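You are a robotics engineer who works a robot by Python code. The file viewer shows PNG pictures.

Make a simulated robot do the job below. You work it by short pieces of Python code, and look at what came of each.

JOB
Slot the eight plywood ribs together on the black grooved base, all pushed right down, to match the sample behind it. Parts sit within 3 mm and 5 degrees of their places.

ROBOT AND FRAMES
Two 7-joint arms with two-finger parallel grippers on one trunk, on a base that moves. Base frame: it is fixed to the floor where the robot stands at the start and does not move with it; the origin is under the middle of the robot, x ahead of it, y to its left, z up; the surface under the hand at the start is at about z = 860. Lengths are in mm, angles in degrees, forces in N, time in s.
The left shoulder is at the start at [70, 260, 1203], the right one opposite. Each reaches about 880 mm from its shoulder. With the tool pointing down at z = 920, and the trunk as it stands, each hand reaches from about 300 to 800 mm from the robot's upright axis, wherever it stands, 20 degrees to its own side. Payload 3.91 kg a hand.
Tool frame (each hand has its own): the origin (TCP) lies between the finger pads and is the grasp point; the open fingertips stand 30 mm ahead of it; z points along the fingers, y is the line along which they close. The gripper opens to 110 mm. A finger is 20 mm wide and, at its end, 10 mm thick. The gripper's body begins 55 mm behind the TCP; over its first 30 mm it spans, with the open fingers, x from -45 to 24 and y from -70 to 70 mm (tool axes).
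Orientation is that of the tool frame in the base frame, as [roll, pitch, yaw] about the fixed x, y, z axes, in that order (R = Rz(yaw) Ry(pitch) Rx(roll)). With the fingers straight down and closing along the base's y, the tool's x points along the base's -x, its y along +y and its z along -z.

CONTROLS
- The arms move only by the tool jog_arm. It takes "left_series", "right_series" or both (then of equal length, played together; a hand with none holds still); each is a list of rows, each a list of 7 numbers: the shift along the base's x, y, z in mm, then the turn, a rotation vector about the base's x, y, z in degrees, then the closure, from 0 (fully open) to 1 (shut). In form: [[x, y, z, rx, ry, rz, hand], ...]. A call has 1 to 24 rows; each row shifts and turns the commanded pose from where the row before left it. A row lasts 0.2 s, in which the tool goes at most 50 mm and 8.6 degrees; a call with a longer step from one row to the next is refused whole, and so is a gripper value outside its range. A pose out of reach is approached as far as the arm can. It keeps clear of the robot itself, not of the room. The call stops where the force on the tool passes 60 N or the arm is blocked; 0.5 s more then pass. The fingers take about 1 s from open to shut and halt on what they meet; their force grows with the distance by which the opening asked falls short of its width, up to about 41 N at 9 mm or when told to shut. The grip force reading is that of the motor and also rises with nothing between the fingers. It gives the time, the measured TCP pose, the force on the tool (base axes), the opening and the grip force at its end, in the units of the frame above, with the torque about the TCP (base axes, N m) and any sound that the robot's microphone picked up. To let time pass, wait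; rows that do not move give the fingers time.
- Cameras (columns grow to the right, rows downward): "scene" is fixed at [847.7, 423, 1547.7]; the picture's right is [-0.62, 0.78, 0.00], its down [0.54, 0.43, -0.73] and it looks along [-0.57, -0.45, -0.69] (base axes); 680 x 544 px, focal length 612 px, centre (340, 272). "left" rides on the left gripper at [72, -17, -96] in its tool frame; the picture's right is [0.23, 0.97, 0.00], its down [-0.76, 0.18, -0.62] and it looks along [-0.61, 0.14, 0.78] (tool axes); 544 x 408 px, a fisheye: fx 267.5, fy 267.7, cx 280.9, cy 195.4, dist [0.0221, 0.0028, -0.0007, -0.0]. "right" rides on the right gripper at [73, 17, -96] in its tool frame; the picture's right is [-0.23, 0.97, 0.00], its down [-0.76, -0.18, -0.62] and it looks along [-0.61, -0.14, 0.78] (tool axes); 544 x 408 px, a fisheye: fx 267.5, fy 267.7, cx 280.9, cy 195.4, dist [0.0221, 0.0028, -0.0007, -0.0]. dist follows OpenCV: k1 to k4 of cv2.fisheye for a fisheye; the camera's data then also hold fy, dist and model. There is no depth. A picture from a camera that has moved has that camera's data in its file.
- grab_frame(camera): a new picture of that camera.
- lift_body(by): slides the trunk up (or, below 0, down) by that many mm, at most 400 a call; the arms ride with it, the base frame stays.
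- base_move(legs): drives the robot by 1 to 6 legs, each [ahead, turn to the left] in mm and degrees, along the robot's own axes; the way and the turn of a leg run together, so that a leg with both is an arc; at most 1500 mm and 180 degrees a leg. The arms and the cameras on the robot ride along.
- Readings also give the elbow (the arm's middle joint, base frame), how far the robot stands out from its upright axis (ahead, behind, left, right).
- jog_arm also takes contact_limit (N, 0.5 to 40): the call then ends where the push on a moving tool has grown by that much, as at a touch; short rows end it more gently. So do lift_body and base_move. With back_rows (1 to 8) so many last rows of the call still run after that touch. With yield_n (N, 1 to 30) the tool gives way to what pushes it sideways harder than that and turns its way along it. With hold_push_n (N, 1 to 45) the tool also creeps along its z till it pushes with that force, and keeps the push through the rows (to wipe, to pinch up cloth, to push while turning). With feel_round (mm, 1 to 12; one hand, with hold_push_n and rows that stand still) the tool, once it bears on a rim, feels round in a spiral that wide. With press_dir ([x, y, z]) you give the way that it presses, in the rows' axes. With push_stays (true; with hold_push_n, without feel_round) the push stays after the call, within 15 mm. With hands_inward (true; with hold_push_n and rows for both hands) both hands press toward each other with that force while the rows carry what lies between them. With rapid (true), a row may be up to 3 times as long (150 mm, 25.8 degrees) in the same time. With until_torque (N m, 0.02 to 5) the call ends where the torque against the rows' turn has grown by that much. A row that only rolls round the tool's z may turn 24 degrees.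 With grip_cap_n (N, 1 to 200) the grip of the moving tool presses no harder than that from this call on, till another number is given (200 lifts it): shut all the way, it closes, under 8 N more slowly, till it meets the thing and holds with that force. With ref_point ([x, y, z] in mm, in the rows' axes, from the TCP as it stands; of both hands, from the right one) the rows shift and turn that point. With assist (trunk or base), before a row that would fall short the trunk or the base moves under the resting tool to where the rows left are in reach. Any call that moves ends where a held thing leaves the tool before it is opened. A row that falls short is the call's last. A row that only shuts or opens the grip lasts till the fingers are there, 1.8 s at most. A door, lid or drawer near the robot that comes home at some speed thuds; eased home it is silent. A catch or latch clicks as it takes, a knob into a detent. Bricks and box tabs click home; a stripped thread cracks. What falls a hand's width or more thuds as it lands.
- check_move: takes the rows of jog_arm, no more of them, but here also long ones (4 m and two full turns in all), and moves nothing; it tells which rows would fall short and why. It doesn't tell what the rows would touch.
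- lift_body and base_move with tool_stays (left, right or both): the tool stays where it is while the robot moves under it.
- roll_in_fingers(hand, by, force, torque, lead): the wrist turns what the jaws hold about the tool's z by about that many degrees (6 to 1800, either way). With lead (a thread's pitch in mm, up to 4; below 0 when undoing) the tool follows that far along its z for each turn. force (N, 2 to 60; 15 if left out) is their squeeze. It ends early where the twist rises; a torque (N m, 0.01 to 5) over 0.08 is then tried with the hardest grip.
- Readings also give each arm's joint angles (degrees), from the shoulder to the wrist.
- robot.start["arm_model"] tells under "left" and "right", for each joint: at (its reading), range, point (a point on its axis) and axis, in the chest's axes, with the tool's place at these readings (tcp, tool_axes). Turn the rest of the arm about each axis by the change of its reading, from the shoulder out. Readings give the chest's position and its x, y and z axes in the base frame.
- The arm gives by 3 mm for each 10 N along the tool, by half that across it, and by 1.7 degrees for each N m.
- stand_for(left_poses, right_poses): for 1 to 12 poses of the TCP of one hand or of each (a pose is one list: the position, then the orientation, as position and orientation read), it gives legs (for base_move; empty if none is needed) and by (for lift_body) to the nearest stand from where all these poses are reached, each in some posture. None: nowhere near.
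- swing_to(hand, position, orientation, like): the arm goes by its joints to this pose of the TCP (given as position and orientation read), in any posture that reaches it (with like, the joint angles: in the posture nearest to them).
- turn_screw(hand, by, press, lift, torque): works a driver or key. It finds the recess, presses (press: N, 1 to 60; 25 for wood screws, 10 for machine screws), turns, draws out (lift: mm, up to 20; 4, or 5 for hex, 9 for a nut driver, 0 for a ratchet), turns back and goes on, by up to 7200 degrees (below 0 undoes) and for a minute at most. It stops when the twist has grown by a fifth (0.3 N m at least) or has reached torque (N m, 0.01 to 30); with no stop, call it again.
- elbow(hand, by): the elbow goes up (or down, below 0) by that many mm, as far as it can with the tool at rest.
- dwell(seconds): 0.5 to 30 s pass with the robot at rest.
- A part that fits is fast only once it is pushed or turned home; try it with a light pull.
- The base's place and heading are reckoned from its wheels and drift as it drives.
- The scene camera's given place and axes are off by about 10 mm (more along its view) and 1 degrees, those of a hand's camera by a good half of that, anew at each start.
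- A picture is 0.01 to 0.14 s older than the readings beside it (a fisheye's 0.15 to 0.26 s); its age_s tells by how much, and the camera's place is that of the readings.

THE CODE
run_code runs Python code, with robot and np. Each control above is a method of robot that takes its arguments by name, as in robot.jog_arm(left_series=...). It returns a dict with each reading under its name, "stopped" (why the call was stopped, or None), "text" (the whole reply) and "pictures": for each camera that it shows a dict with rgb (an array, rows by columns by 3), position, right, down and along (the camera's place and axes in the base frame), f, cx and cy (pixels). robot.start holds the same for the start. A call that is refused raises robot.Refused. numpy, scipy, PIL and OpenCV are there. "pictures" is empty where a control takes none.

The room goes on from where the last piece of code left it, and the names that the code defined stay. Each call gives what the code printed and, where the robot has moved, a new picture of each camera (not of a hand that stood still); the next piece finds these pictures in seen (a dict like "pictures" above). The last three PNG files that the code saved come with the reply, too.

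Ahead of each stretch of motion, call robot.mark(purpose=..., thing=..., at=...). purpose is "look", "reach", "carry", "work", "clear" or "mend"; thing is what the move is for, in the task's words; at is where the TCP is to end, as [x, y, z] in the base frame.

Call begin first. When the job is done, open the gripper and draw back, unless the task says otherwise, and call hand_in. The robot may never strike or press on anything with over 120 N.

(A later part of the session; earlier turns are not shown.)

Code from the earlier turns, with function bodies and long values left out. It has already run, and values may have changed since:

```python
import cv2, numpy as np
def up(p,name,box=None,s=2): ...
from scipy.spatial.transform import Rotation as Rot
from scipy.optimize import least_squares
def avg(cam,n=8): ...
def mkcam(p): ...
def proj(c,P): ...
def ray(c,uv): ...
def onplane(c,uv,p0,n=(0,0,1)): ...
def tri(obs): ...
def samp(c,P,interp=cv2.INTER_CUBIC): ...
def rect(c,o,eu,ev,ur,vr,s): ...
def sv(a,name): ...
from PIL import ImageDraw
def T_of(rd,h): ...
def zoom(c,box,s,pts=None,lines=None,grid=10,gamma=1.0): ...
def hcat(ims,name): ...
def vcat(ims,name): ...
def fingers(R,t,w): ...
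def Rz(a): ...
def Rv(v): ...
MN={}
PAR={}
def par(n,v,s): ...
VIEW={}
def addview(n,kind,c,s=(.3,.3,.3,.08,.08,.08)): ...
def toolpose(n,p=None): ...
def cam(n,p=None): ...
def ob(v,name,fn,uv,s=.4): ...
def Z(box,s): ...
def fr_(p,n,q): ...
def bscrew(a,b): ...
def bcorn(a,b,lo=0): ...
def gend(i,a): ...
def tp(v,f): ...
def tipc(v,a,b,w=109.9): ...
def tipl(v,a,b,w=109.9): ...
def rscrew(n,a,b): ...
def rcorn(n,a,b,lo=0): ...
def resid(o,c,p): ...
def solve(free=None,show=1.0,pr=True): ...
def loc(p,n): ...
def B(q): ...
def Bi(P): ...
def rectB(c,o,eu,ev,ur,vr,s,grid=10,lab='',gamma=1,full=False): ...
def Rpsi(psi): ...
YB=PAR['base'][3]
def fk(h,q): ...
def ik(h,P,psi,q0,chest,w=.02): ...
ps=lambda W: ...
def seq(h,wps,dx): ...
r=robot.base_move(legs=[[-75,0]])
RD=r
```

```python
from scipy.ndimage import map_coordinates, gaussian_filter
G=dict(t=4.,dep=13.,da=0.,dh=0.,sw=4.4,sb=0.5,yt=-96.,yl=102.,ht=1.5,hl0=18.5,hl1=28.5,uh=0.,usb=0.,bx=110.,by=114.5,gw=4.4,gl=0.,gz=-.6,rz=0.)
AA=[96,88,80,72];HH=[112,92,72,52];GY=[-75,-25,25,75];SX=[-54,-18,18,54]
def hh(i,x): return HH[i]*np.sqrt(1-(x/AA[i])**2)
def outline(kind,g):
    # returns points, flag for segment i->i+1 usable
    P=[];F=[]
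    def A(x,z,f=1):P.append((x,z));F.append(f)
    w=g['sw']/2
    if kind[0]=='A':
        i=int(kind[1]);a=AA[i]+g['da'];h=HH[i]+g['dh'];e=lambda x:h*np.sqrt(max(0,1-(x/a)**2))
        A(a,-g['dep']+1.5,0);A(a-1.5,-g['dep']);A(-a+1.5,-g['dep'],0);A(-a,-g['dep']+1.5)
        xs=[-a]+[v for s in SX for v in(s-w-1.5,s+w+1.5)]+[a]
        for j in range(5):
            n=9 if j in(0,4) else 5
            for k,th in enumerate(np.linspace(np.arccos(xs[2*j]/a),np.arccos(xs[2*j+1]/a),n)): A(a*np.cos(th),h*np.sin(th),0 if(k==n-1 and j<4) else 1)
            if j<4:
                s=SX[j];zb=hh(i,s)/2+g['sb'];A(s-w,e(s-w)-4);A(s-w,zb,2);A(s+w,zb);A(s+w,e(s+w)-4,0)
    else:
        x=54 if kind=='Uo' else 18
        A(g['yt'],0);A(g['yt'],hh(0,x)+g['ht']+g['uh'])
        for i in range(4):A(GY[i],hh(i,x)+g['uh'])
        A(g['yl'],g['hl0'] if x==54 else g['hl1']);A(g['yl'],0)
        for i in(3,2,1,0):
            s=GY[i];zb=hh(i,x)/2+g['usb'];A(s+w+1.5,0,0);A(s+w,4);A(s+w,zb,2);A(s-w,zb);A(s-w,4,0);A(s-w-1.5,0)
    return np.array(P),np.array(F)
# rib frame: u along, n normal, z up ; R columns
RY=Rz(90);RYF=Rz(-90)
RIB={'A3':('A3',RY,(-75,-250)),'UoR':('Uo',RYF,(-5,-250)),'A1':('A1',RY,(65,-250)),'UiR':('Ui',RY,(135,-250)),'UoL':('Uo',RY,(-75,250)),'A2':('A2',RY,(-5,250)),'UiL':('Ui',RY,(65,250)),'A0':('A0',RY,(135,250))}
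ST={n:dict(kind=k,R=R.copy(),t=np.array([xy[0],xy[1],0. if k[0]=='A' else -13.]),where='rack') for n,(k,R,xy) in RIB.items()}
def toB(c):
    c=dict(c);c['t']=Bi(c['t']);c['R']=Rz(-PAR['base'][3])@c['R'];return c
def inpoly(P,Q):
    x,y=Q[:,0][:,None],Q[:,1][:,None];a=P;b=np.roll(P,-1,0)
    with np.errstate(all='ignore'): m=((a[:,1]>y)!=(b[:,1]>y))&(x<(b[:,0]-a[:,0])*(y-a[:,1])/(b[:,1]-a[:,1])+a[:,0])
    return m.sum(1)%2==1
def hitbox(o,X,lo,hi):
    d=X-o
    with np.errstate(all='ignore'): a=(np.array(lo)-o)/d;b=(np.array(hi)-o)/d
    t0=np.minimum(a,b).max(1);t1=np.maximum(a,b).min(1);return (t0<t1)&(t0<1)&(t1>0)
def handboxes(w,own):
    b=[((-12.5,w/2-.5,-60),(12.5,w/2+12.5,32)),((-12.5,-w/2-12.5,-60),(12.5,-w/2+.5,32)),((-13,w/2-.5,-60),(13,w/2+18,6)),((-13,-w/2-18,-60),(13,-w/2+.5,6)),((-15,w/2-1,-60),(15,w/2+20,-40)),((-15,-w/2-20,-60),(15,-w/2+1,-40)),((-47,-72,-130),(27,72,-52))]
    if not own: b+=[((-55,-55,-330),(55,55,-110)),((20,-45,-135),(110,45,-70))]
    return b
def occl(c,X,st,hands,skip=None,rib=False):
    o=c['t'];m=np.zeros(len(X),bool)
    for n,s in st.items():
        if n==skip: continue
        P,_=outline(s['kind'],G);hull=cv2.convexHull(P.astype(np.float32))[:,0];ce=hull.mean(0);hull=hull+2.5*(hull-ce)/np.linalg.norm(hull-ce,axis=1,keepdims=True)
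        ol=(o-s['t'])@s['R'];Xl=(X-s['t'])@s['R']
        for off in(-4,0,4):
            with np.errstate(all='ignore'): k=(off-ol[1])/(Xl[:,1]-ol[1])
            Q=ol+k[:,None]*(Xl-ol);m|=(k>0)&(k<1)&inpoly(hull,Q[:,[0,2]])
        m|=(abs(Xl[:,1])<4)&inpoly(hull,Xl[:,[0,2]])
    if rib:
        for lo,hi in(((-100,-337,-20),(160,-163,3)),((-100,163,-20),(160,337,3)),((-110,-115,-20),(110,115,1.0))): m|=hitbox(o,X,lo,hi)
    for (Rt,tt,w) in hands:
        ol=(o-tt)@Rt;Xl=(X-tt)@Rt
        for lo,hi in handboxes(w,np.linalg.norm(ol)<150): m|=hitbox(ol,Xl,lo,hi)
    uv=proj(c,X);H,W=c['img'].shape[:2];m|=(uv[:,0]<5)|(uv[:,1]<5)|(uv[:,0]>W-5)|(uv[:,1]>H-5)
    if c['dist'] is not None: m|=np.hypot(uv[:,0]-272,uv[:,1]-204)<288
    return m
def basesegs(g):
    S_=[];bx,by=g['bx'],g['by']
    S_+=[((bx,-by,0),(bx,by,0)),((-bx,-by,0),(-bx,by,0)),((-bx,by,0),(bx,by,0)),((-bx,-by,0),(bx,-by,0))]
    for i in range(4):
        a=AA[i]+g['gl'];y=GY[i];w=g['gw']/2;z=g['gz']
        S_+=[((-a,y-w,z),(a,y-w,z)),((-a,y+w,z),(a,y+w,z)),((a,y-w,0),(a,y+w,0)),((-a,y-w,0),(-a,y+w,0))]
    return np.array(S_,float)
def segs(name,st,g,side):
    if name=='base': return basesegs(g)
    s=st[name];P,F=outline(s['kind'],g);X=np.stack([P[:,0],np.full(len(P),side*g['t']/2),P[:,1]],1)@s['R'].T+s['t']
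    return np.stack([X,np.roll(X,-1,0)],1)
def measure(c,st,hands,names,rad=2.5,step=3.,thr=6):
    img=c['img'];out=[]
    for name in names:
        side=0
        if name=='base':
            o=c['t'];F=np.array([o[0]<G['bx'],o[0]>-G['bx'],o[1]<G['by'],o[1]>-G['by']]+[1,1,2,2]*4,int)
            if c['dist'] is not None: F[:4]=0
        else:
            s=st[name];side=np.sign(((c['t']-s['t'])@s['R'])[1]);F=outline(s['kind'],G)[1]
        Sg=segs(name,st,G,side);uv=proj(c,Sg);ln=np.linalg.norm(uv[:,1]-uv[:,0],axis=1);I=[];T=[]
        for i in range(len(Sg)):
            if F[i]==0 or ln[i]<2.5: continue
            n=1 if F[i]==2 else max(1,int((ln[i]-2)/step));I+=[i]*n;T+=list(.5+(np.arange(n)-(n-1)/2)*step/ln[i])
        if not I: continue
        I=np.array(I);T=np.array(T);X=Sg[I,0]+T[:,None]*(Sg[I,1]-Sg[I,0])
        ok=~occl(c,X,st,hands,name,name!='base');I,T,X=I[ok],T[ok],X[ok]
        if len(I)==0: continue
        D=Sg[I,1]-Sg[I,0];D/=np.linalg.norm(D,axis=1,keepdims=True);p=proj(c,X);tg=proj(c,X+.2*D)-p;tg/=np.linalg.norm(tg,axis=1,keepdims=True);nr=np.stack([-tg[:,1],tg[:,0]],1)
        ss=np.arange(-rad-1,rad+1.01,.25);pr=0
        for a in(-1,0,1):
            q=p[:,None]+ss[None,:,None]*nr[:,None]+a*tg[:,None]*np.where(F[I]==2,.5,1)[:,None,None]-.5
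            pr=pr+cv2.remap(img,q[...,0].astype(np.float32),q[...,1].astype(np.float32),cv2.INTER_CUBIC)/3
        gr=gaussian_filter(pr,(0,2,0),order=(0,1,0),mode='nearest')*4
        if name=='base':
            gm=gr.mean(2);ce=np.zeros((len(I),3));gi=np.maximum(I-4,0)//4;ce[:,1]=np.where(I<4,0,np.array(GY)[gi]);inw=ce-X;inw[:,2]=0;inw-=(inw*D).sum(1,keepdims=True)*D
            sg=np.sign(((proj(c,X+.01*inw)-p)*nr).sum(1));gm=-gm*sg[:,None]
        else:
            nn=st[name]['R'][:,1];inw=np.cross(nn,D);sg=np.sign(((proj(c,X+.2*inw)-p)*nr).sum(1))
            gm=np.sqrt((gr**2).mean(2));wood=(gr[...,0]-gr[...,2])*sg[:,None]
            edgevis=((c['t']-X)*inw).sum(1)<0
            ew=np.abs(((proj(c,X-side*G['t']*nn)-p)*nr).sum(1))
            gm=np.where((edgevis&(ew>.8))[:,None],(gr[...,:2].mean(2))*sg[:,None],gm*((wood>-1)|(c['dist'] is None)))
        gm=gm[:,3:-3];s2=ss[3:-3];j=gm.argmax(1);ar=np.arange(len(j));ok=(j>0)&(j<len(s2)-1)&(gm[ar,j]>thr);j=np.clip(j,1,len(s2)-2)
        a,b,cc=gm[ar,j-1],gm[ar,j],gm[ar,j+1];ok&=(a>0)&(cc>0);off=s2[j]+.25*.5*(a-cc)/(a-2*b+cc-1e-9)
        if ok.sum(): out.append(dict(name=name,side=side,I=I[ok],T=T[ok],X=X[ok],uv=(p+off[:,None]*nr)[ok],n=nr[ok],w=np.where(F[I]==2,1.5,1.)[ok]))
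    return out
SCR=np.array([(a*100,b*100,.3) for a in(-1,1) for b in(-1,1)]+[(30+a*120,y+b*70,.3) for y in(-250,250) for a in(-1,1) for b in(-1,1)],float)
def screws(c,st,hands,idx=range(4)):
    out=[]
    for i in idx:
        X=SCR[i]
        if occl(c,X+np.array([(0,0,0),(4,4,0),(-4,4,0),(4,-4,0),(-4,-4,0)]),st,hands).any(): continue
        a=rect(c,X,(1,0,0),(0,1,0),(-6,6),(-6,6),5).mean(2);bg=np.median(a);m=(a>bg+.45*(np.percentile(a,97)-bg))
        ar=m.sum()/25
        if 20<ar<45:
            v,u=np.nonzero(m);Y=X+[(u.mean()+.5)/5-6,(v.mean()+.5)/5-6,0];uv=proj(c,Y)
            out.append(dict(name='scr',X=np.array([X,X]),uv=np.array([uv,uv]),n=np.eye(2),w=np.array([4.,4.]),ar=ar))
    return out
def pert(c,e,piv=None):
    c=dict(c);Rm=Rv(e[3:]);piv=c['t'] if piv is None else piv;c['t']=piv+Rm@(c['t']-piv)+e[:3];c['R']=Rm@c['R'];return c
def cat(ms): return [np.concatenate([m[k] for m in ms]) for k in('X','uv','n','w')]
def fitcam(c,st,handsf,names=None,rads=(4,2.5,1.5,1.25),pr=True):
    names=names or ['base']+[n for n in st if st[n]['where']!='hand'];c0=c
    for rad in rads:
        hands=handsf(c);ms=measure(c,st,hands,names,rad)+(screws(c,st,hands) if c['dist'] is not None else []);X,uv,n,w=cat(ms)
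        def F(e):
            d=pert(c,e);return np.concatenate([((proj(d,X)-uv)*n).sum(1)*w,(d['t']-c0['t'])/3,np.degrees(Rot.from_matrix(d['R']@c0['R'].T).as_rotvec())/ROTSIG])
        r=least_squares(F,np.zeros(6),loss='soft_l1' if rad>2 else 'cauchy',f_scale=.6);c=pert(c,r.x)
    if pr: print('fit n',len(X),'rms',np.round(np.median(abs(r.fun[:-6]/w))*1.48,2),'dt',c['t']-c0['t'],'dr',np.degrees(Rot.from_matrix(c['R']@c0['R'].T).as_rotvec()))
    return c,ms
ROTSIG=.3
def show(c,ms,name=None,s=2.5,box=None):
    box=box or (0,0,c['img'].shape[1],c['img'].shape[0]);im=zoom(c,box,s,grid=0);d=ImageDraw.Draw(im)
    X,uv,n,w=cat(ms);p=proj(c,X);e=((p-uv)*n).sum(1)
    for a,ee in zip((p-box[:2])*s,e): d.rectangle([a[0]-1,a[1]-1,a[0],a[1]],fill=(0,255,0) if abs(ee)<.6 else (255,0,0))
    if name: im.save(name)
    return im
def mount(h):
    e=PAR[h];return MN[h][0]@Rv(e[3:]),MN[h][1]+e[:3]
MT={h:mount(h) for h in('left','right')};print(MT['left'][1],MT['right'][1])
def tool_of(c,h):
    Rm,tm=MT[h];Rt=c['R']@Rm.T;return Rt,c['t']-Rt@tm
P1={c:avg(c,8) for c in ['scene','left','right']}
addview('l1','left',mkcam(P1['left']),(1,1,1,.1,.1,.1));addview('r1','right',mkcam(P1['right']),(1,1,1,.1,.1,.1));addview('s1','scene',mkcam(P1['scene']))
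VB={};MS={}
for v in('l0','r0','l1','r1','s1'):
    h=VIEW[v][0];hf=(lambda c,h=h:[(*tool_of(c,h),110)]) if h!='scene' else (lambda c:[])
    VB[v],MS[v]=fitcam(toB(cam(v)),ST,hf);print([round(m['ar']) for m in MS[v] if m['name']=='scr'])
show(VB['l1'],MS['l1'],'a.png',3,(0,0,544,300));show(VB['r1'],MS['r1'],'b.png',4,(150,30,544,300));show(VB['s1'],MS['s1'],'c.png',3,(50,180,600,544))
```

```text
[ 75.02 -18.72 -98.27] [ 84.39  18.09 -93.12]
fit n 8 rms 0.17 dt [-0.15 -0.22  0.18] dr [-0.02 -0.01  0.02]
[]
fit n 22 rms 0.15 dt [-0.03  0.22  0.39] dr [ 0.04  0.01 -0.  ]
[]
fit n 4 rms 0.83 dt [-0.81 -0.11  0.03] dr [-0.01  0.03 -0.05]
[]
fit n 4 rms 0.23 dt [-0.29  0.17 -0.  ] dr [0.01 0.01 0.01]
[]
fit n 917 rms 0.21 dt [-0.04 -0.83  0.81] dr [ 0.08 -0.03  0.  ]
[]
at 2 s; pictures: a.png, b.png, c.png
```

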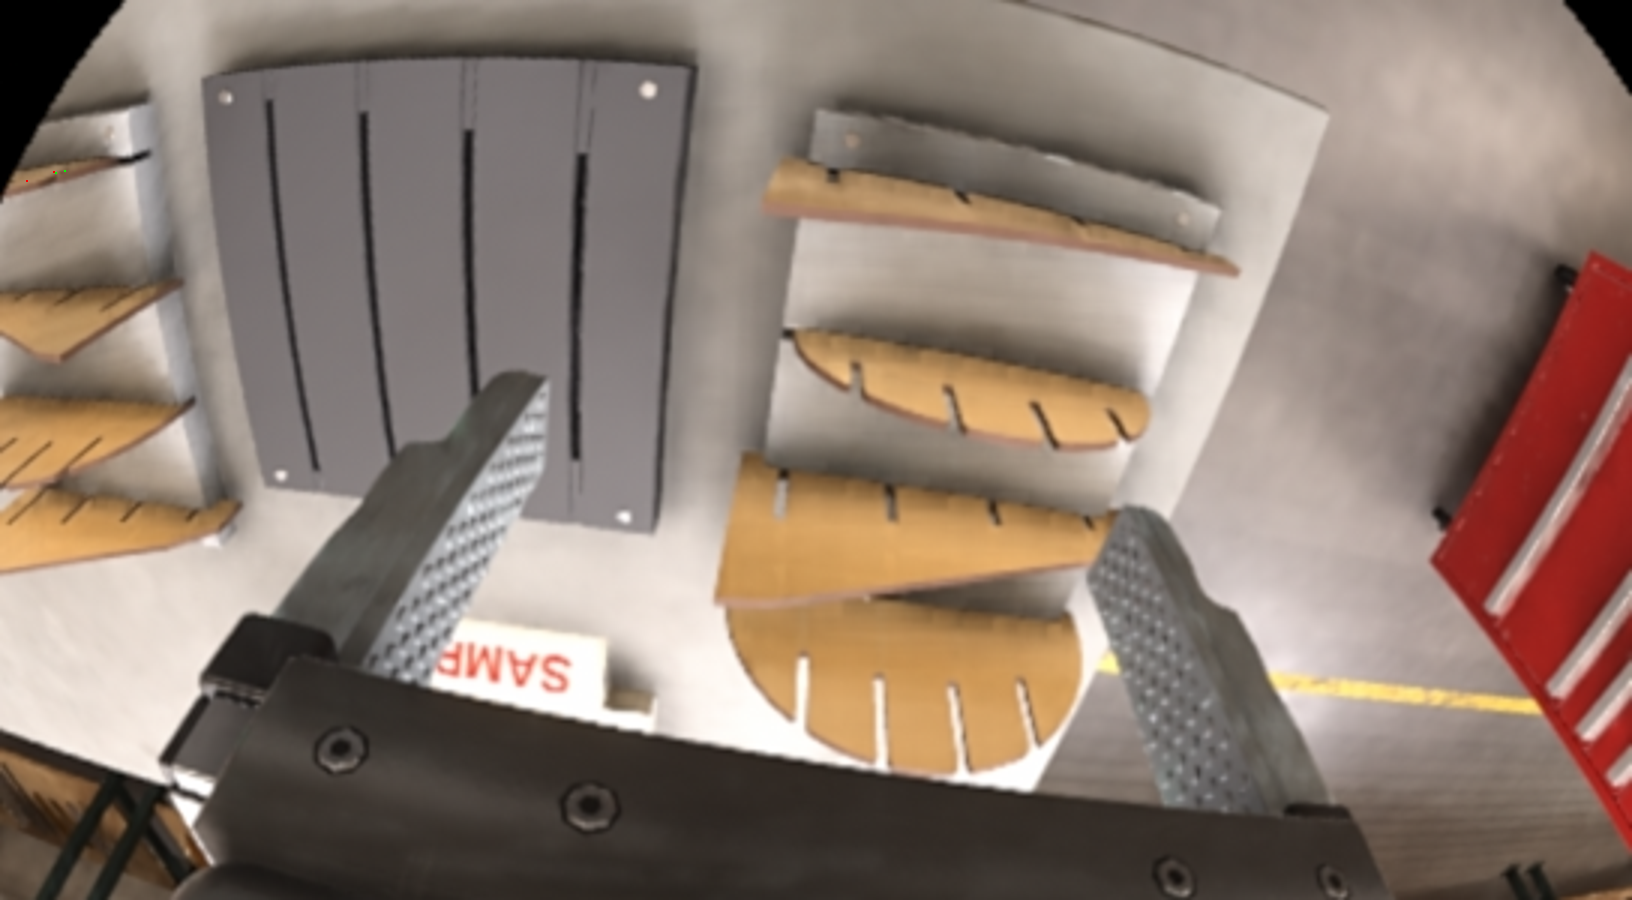

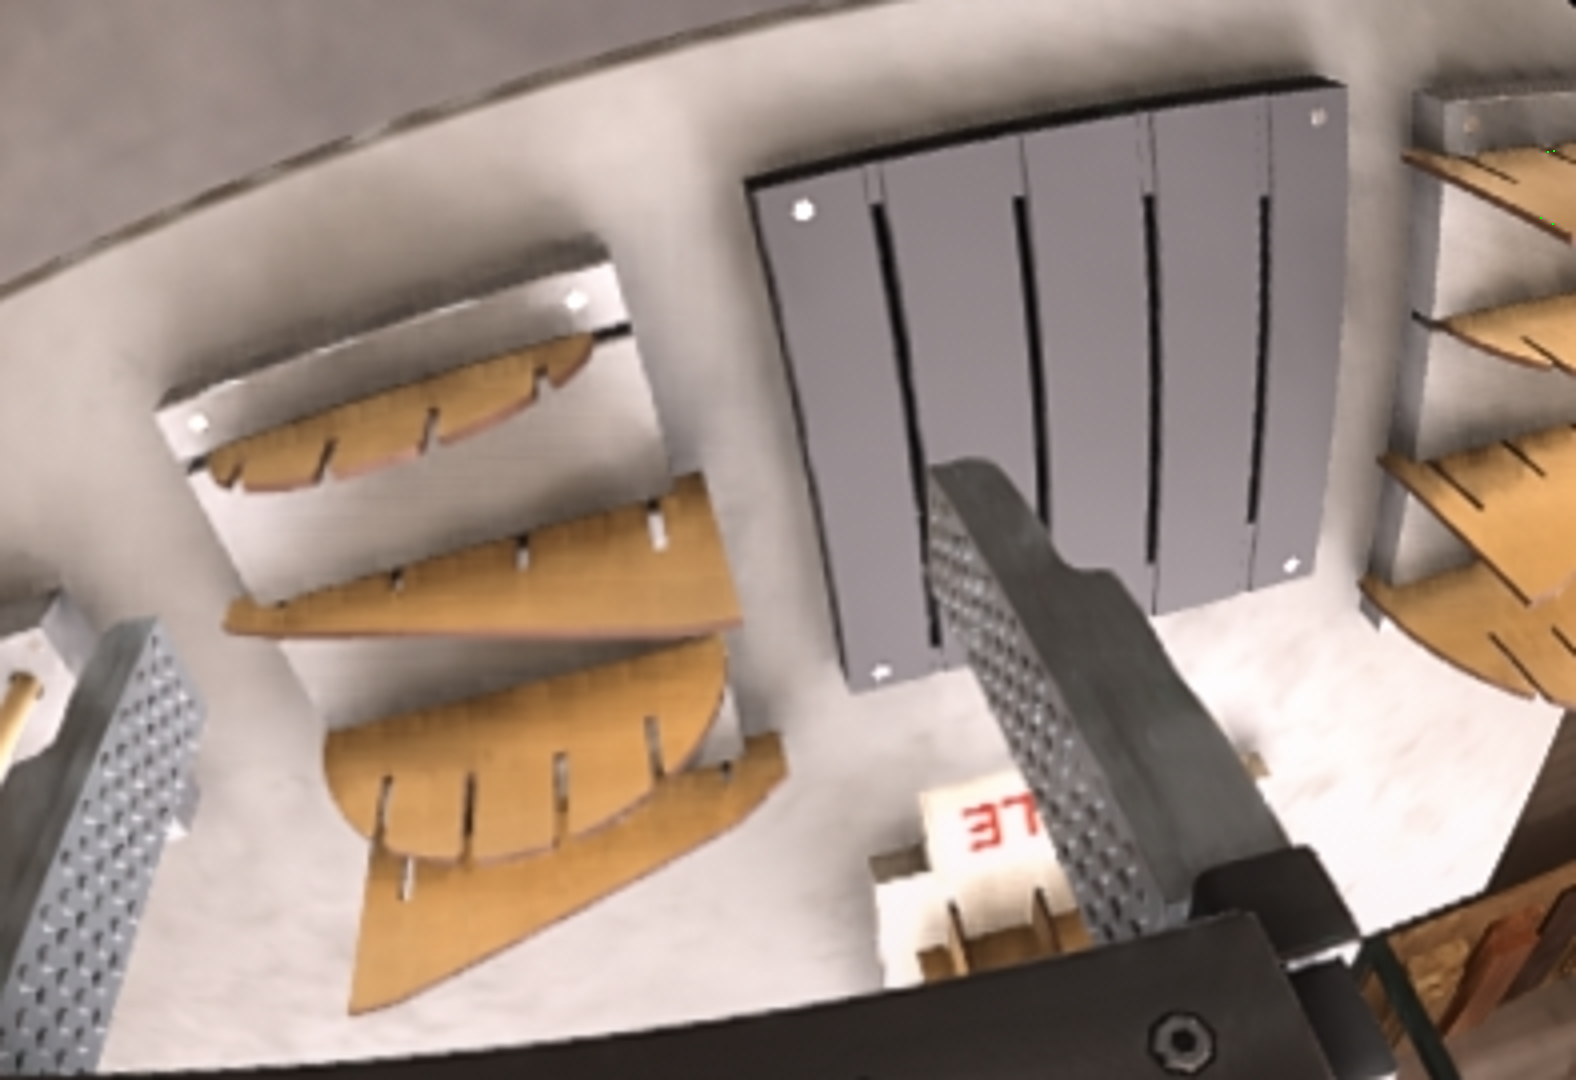

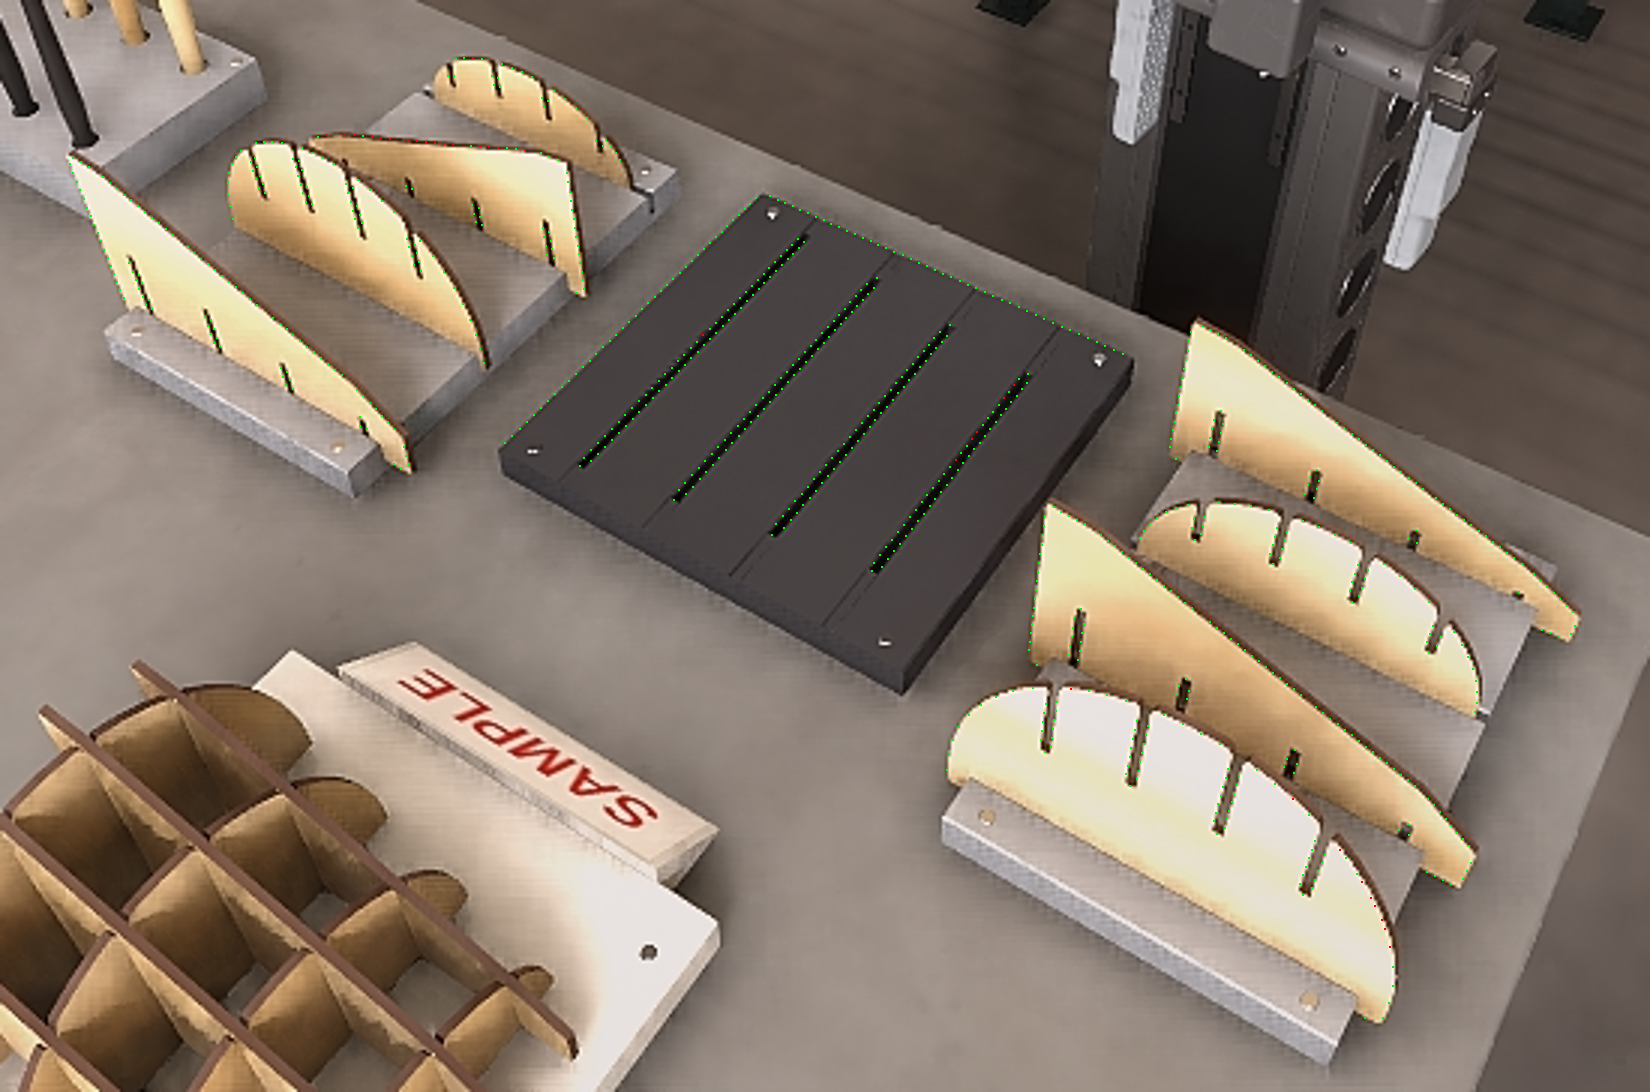

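```python
def occl(c,X,st,hands,skip=None,rib=False):
    o=c['t'];m=np.zeros(len(X),bool)
    for n,s in st.items():
        if n==skip: continue
        P,_=outline(s['kind'],G);hull=cv2.convexHull(P.astype(np.float32))[:,0];ce=hull.mean(0);hull=hull+2.5*(hull-ce)/np.linalg.norm(hull-ce,axis=1,keepdims=True)
        ol=(o-s['t'])@s['R'];Xl=(X-s['t'])@s['R']
        for off in(-4,0,4):
            with np.errstate(all='ignore'): k=(off-ol[1])/(Xl[:,1]-ol[1])
            Q=ol+k[:,None]*(Xl-ol);m|=(k>0)&(k<1)&inpoly(hull,Q[:,[0,2]])
        m|=(abs(Xl[:,1])<4)&inpoly(hull,Xl[:,[0,2]])
    if rib:
        for lo,hi in(((-100,-337,-20),(160,-163,3)),((-100,163,-20),(160,337,3)),((-110,-115,-20),(110,115,1.0))): m|=hitbox(o,X,lo,hi)
    for (Rt,tt,w) in hands:
        ol=(o-tt)@Rt;Xl=(X-tt)@Rt
        for lo,hi in handboxes(w,np.linalg.norm(ol)<150): m|=hitbox(ol,Xl,lo,hi)
    uv=proj(c,X);H,W=c['img'].shape[:2];m|=(uv[:,0]<5)|(uv[:,1]<5)|(uv[:,0]>W-5)|(uv[:,1]>H-5)
    if c['dist'] is not None: m|=np.hypot(uv[:,0]-281,uv[:,1]-195)>290
    return m
for v in('l0','r0','l1','r1'):
    h=VIEW[v][0];hf=(lambda c,h=h:[(*tool_of(c,h),110)])
    VB[v],MS[v]=fitcam(toB(cam(v)),ST,hf);print([round(m['ar']) for m in MS[v] if m['name']=='scr'])
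ST0={n:dict(s) for n,s in ST.items()};G0=dict(G)
def ribpert(s,e):
    s=dict(s);s['t']=s['t']+s['R']@e[:3];s['R']=s['R']@Rv(e[3:]);return s
def gba(views,gk,ribs,rsig=(1,.15,.3,.5,.03,.05)):
    nv=len(views);rs=np.array(rsig)
    def un(x):
        cs={v:pert(VB[v],x[6*i:6*i+6]) for i,v in enumerate(views)};g=dict(G);g.update({k:G0[k]+x[6*nv+i] for i,k in enumerate(gk)});st=dict(ST)
        o=6*nv+len(gk)
        for i,n in enumerate(ribs): st[n]=ribpert(ST0[n],x[o+6*i:o+6*i+6])
        return cs,g,st
    def F(x):
        cs,g,st=un(x);out=[];ca={}
        for v in views:
            for m in MS[v]:
                if m['name']=='scr':X=m['X']
                else:
                    k=(m['name'],m['side'])
                    if k not in ca: ca[k]=segs(m['name'],st,g,m['side'])
                    Sg=ca[k];X=Sg[m['I'],0]+m['T'][:,None]*(Sg[m['I'],1]-Sg[m['I'],0])
                out.append(((proj(cs[v],X)-m['uv'])*m['n']).sum(1)*m['w'])
        r=np.concatenate(out)/.5;r=np.sign(r)*np.sqrt(np.log1p(r*r))
        return np.concatenate([r,x[6*nv:6*nv+len(gk)]/1.,(x[6*nv+len(gk):].reshape(-1,6)/rs).ravel()*2])
    r=least_squares(F,np.zeros(6*nv+len(gk)+6*len(ribs)),max_nfev=12)
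    cs,g,st=un(r.x);print({k:round(g[k],2) for k in gk})
    for i,n in enumerate(ribs): print(n,r.x[6*nv+len(gk)+6*i:][:6])
    for i,v in enumerate(views): print(v,r.x[6*i:6*i+6])
    VB.update(cs);G.update(g);ST.update(st)
gk=['t','dep','da','dh','sw','sb','yt','yl','ht','hl0','hl1','uh','usb','bx','by','gw','gl','gz']
gba(list(VB),gk,list(ST))
for v in VB:
    h=VIEW[v][0];hf=(lambda c,h=h:[(*tool_of(c,h),110)]) if h!='scene' else (lambda c:[])
    VB[v],MS[v]=fitcam(VB[v],ST,hf,rads=(1.5,1.25));c=toB(cam(v));print(v,VB[v]['t']-c['t'],np.degrees(Rot.from_matrix(VB[v]['R']@c['R'].T).as_rotvec()))
show(VB['l1'],MS['l1'],'a.png',3,(0,0,544,300));show(VB['r1'],MS['r1'],'b.png',4,(150,30,544,300));show(VB['s1'],MS['s1'],'c.png',3,(50,180,600,544))
```

```text
fit n 531 rms 0.2 dt [ 0.96 -1.29  1.75] dr [0.23 0.16 0.03]
[35, 37]
fit n 570 rms 0.22 dt [-0.04  2.05  1.19] dr [-0.35 -0.   -0.05]
[30, 37, 33]
fit n 564 rms 0.21 dt [-3.54 -1.9   1.76] dr [ 0.19 -0.18  0.07]
[26, 29, 34, 32]
fit n 486 rms 0.25 dt [-1.94  1.33  1.99] dr [-0.27 -0.33  0.01]
[35, 29, 37, 39]
{'t': np.float64(3.87), 'dep': np.float64(13.23), 'da': np.float64(0.18), 'dh': np.float64(-0.55), 'sw': np.float64(4.58), 'sb': np.float64(-0.1), 'yt': np.float64(-96.07), 'yl': np.float64(102.03), 'ht': np.float64(2.72), 'hl0': np.float64(18.36), 'hl1': np.float64(27.26), 'uh': np.float64(-1.46), 'usb': np.float64(-0.96), 'bx': np.float64(110.56), 'by': np.float64(114.76), 'gw': np.float64(4.47), 'gl': np.float64(0.1), 'gz': np.float64(-0.23)}
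A3 [-0.21  0.01 -0.03 -0.   -0.   -0.  ]
UoR [ 0.09 -0.    0.05 -0.01 -0.    0.  ]
A1 [-0.39  0.02  0.04 -0.11 -0.   -0.  ]
UiR [-0.44  0.03 -0.21 -0.21  0.    0.02]
UoL [ 0.1  -0.03  0.04 -0.02 -0.    0.01]
A2 [0.16 0.01 0.08 0.1  0.   0.01]
UiL [ 0.11  0.01 -0.04  0.01  0.   -0.01]
A0 [-0.    0.05 -0.08 -0.24 -0.   -0.  ]
l0 [ 0.46  0.76 -0.49 -0.17  0.11 -0.03]
r0 [ 0.28 -1.01 -0.18  0.19  0.09 -0.04]
l1 [ 0.12  0.17  0.07 -0.05  0.06 -0.  ]
r1 [-0.23 -0.37  0.02  0.1   0.02 -0.06]
s1 [ 0.87  1.2  -1.3  -0.1   0.07  0.01]
fit n 528 rms 0.19 dt [0.03 0.   0.01] dr [ 0.    0.01 -0.  ]
l0 [ 1.45 -0.52  1.28] [ 0.07  0.28 -0.01]
fit n 565 rms 0.15 dt [ 0.05 -0.03  0.01] dr [0.   0.01 0.  ]
r0 [0.29 1.01 1.02] [-0.15  0.1  -0.08]
fit n 563 rms 0.19 dt [ 0.03  0.01 -0.02] dr [-0.  0. -0.]
l1 [-3.39 -1.72  1.81] [ 0.14 -0.11  0.07]
fit n 484 rms 0.19 dt [-0.05 -0.06 -0.05] dr [ 0.01 -0.01  0.  ]
r1 [-2.21  0.9   1.97] [-0.16 -0.32 -0.04]
fit n 926 rms 0.12 dt [-0.02  0.    0.03] dr [-0. -0. -0.]
s1 [ 0.81  0.38 -0.45] [-0.02  0.04  0.01]
at 2 s; pictures: a.png, b.png, c.png
```

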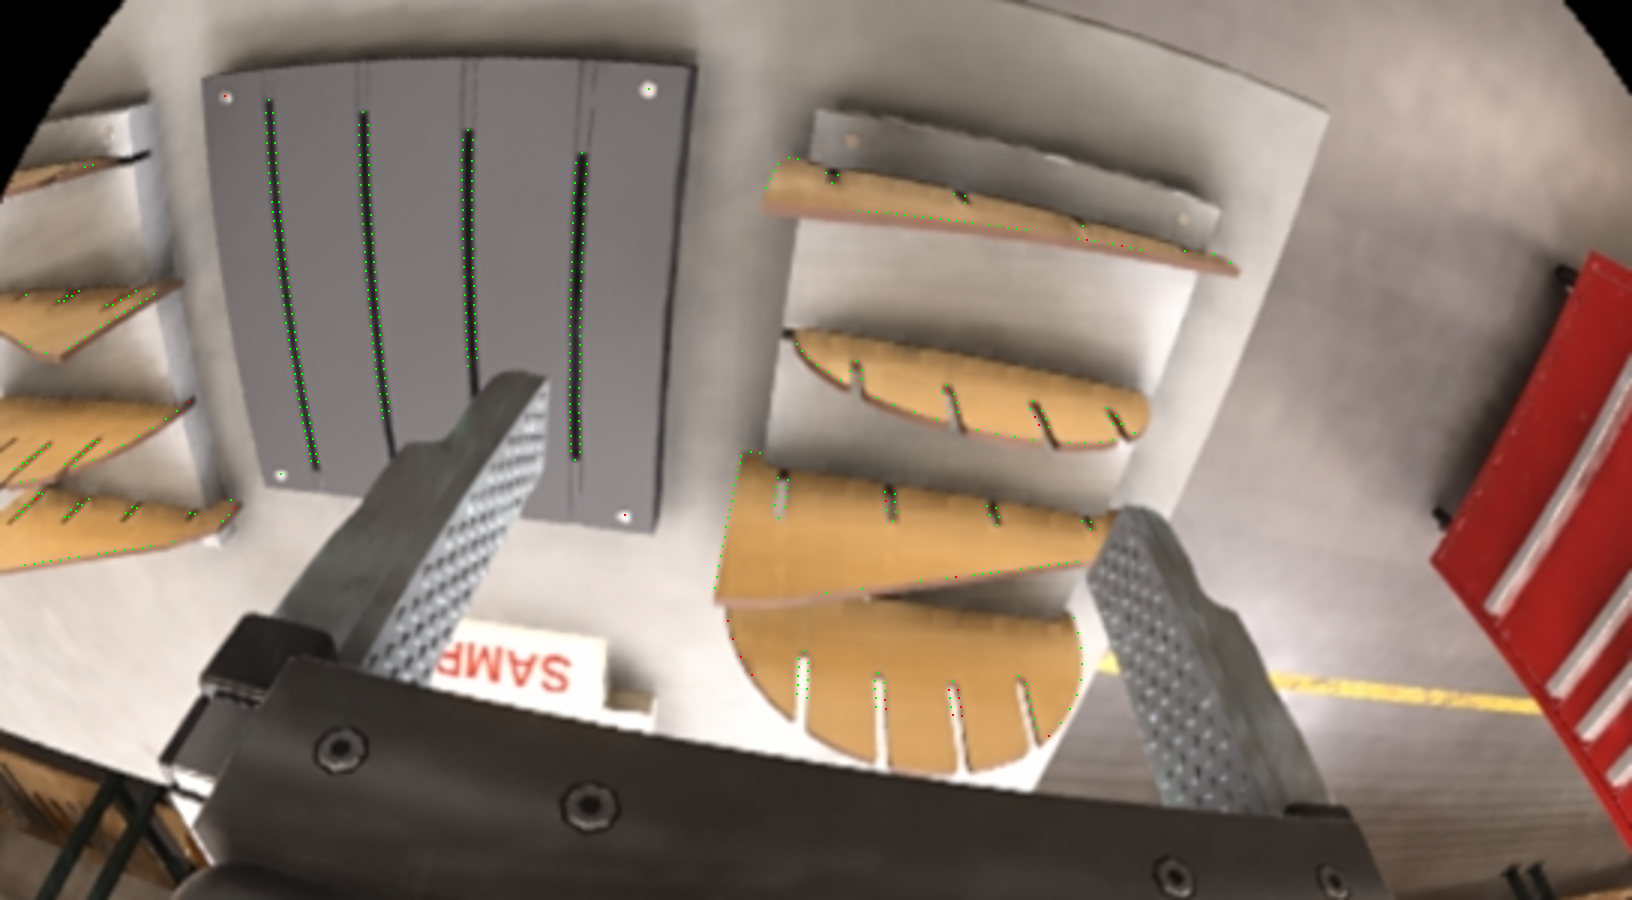

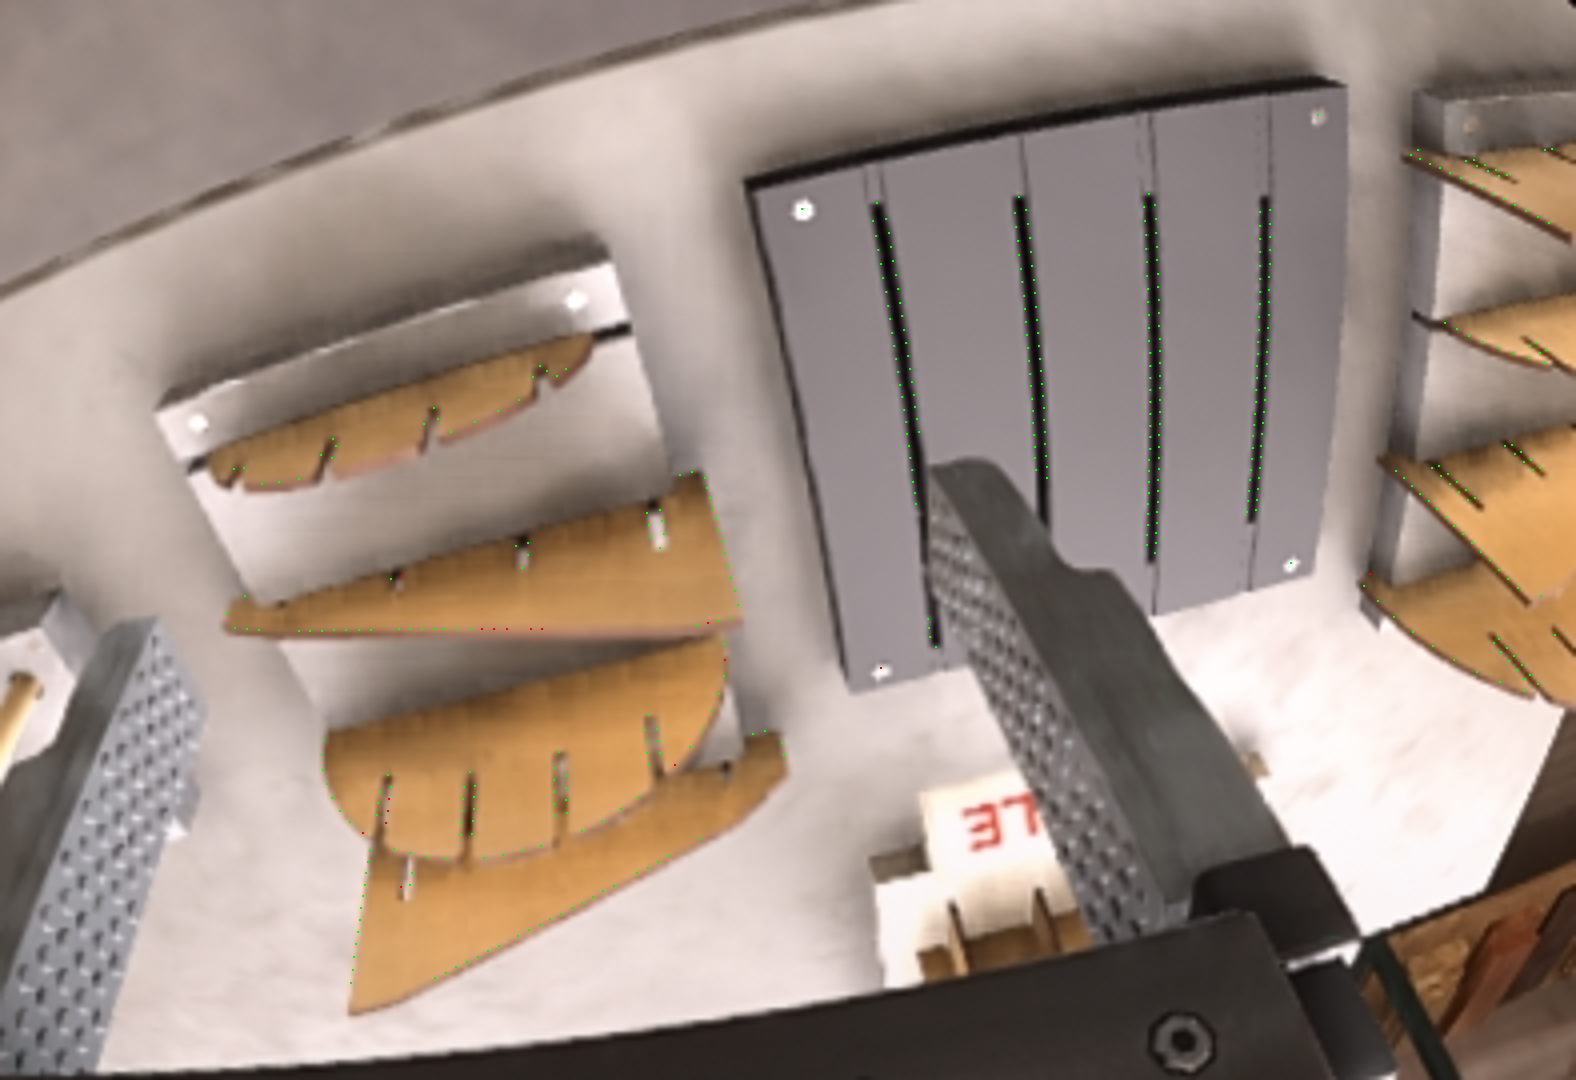

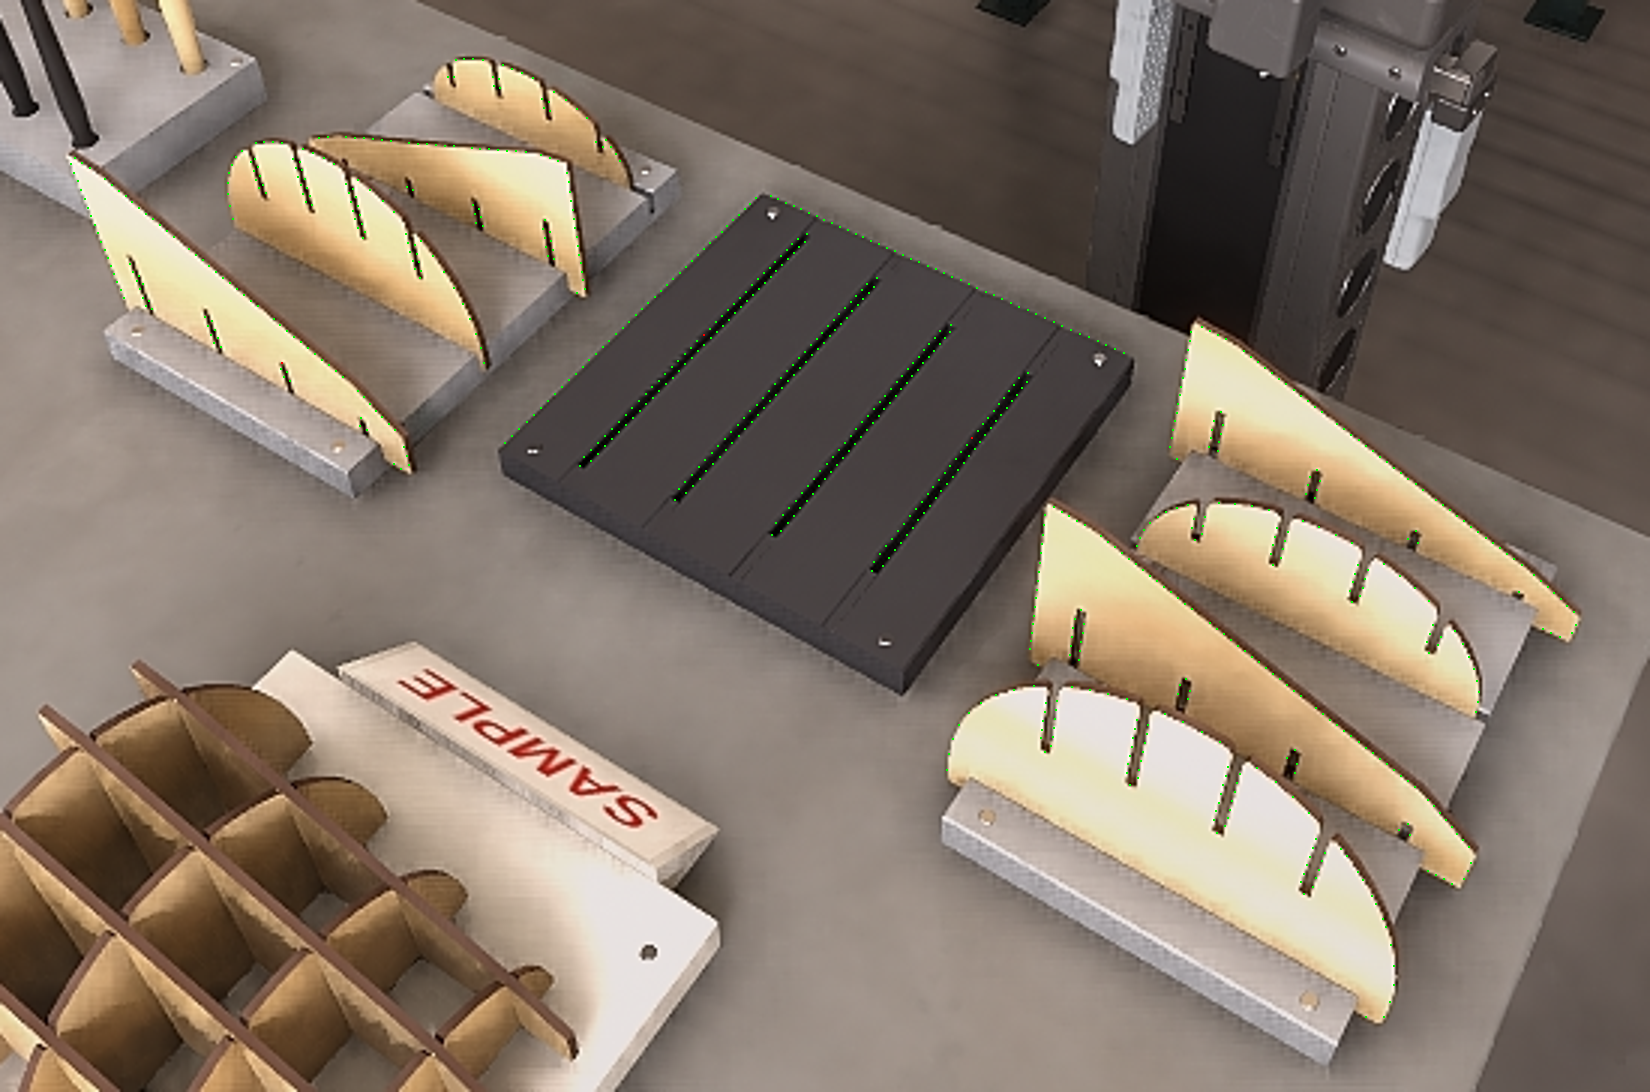

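```python
from scipy.spatial.transform import Slerp
SC=VB['s1']
TB={'left':tool_of(VB['l1'],'left'),'right':tool_of(VB['r1'],'right')}
def ang(R): return np.degrees(Rot.from_matrix(R).as_rotvec())
for h in TB: print(h,TB[h][1],ang(TB[h][0]@Rpsi(-YB).T),Bi(RD[h+'_position']))
GR={'left':0.,'right':0.}
def clo(w): return 1-w/110
def plan(h,wps,n=None,v=42,w=7.8,rnd=25,ease=2.):
    # wps: list of (pos in B, R, closure)
    Ps=[TB[h][1]]+[np.array(x[0],float) for x in wps];Rs=[TB[h][0]]+[x[1] for x in wps];Gs=[GR[h]]+[x[2] for x in wps]
    K=len(wps);u=np.linspace(0,K,200*K+1);P=np.stack([np.interp(u,range(K+1),np.array(Ps)[:,i]) for i in range(3)],1)
    RR=Slerp(range(K+1),Rot.from_matrix(Rs));Rq=RR(u)
    for k in range(1,K):
        a,b,c=Ps[k-1],Ps[k],Ps[k+1];la,lb=np.linalg.norm(b-a),np.linalg.norm(c-b)
        if min(la,lb)<1: continue
        d=min(rnd,la*.49,lb*.49);u0,u1=k-d/la,k+d/lb;m=(u>u0)&(u<u1);s=np.where(u[m]<k,.5*(u[m]-u0)/(k-u0),.5+.5*(u[m]-k)/(u1-k))[:,None]
        P[m]=(1-s)**2*(b+(a-b)*d/la)+2*s*(1-s)*b+s*s*(b+(c-b)*d/lb)
    ds=np.maximum(np.linalg.norm(np.diff(P,axis=0),axis=1)/v,np.degrees((Rq[1:]*Rq[:-1].inv()).magnitude())/w)+1e-7
    s=np.concatenate([[0],np.cumsum(ds)]);need=int(np.ceil(s[-1]+ease))
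    if n is None: return need
    e=min(ease+(n-need)*.5,n/2);tt=np.linspace(0,n,40*n+1);vel=np.minimum(1,np.minimum(tt,n-tt)/e+1e-6);cs=np.concatenate([[0],np.cumsum((vel[1:]+vel[:-1])/2)]);sk=cs[::40]/cs[-1]*s[-1]
    uk=np.clip(np.interp(sk,s,u),0,K);Pk=np.stack([np.interp(uk,u,P[:,i]) for i in range(3)],1);Rk=RR(uk);Gk=np.interp(uk,range(K+1),Gs)
    W=Rz(YB)
    return [[float(x) for x in list(W@(Pk[i+1]-Pk[i]))+list(W@np.degrees((Rk[i+1]*Rk[i].inv()).as_rotvec()))+[np.clip(Gk[i+1],0,1)]] for i in range(n)]
def brief(r,hs):
    print('t',r['time_s'],'stopped',r['stopped'],[l for l in r['text'].split('\n') if not l.startswith(('left_','right_','time_s','trunk','robot x','stands','chest'))])
    for h in hs: print(' ',h,'B',Bi(r[h+'_position']),'ori',r[h+'_orientation'],'F',r[h+'_wrist_force'],'T',r[h+'_wrist_torque'],'w',r[h+'_grip_width'],r[h+'_finger_force'],'q',r[h+'_joint angles'])
def go(paths,tail=None,kw={},**pk):
    global RD
    n=max(plan(h,w,**pk) for h,w in paths.items());rows={h:plan(h,w,n,**pk) for h,w in paths.items()}
    if tail:
        for h in rows: rows[h]+=[[0,0,0,0,0,0,float(g)] for g in tail.get(h,[rows[h][-1][6]]*len(list(tail.values())[0]))]
    N=len(list(rows.values())[0])
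    if N<=24:
        ck=robot.check_move(**{h+'_series':r for h,r in rows.items()})['text']
        if 'every row is in reach' not in ck: raise Exception(ck)
    for i in range(0,N,24):
        RD=robot.jog_arm(**{h+'_series':r[i:i+24] for h,r in rows.items()},**kw)
        if RD['stopped']: break
    for h,w in paths.items(): TB[h]=(w[-1][1],np.array(w[-1][0],float));GR[h]=rows[h][-1][6]
    brief(RD,paths);return RD
def mark(p,thing,q): robot.mark(purpose=p,thing=thing,at=[round(float(x),1) for x in B(q)])
mark('reach','tallest arched plywood rib',(135,250,156))
go({'left':[((135,250,156),Rpsi(90),clo(30))],'right':[((65,-250,138),Rpsi(-90),clo(30))]})
```

```text
left [-51.57 181.57 226.6 ] [-0.07  0.05  0.04] [-49.29 182.16 223.52]
right [-125.75 -181.74  247.59] [-0.11 -0.23 -0.22] [-124.68 -181.7   245.72]
t 6.0 stopped None ["left joints allow a turn about the tool's z of: [60.0, -290.0]", "right joints allow a turn about the tool's z of: [290.0, -60.0]"]
  left B [136.73 249.63 154.22] ori [179.8, 0.0, -85.3] F [0.1, 0.1, -0.5] T [0.01, -0.02, -0.01] w 29.1 0.1 q [113.6, 31.1, -119.8, 86.8, -74.2, 21.1, -121.8]
  right B [  66.   -251.07  137.82] ori [179.8, 0.0, 94.9] F [0.2, 0.9, 0.1] T [0.02, 0.01, 0.01] w 30.9 0.1 q [111.8, 23.7, -116.2, 96.0, -70.8, 17.8, -114.3]
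at 6 s; pictures: scene, right, left
```

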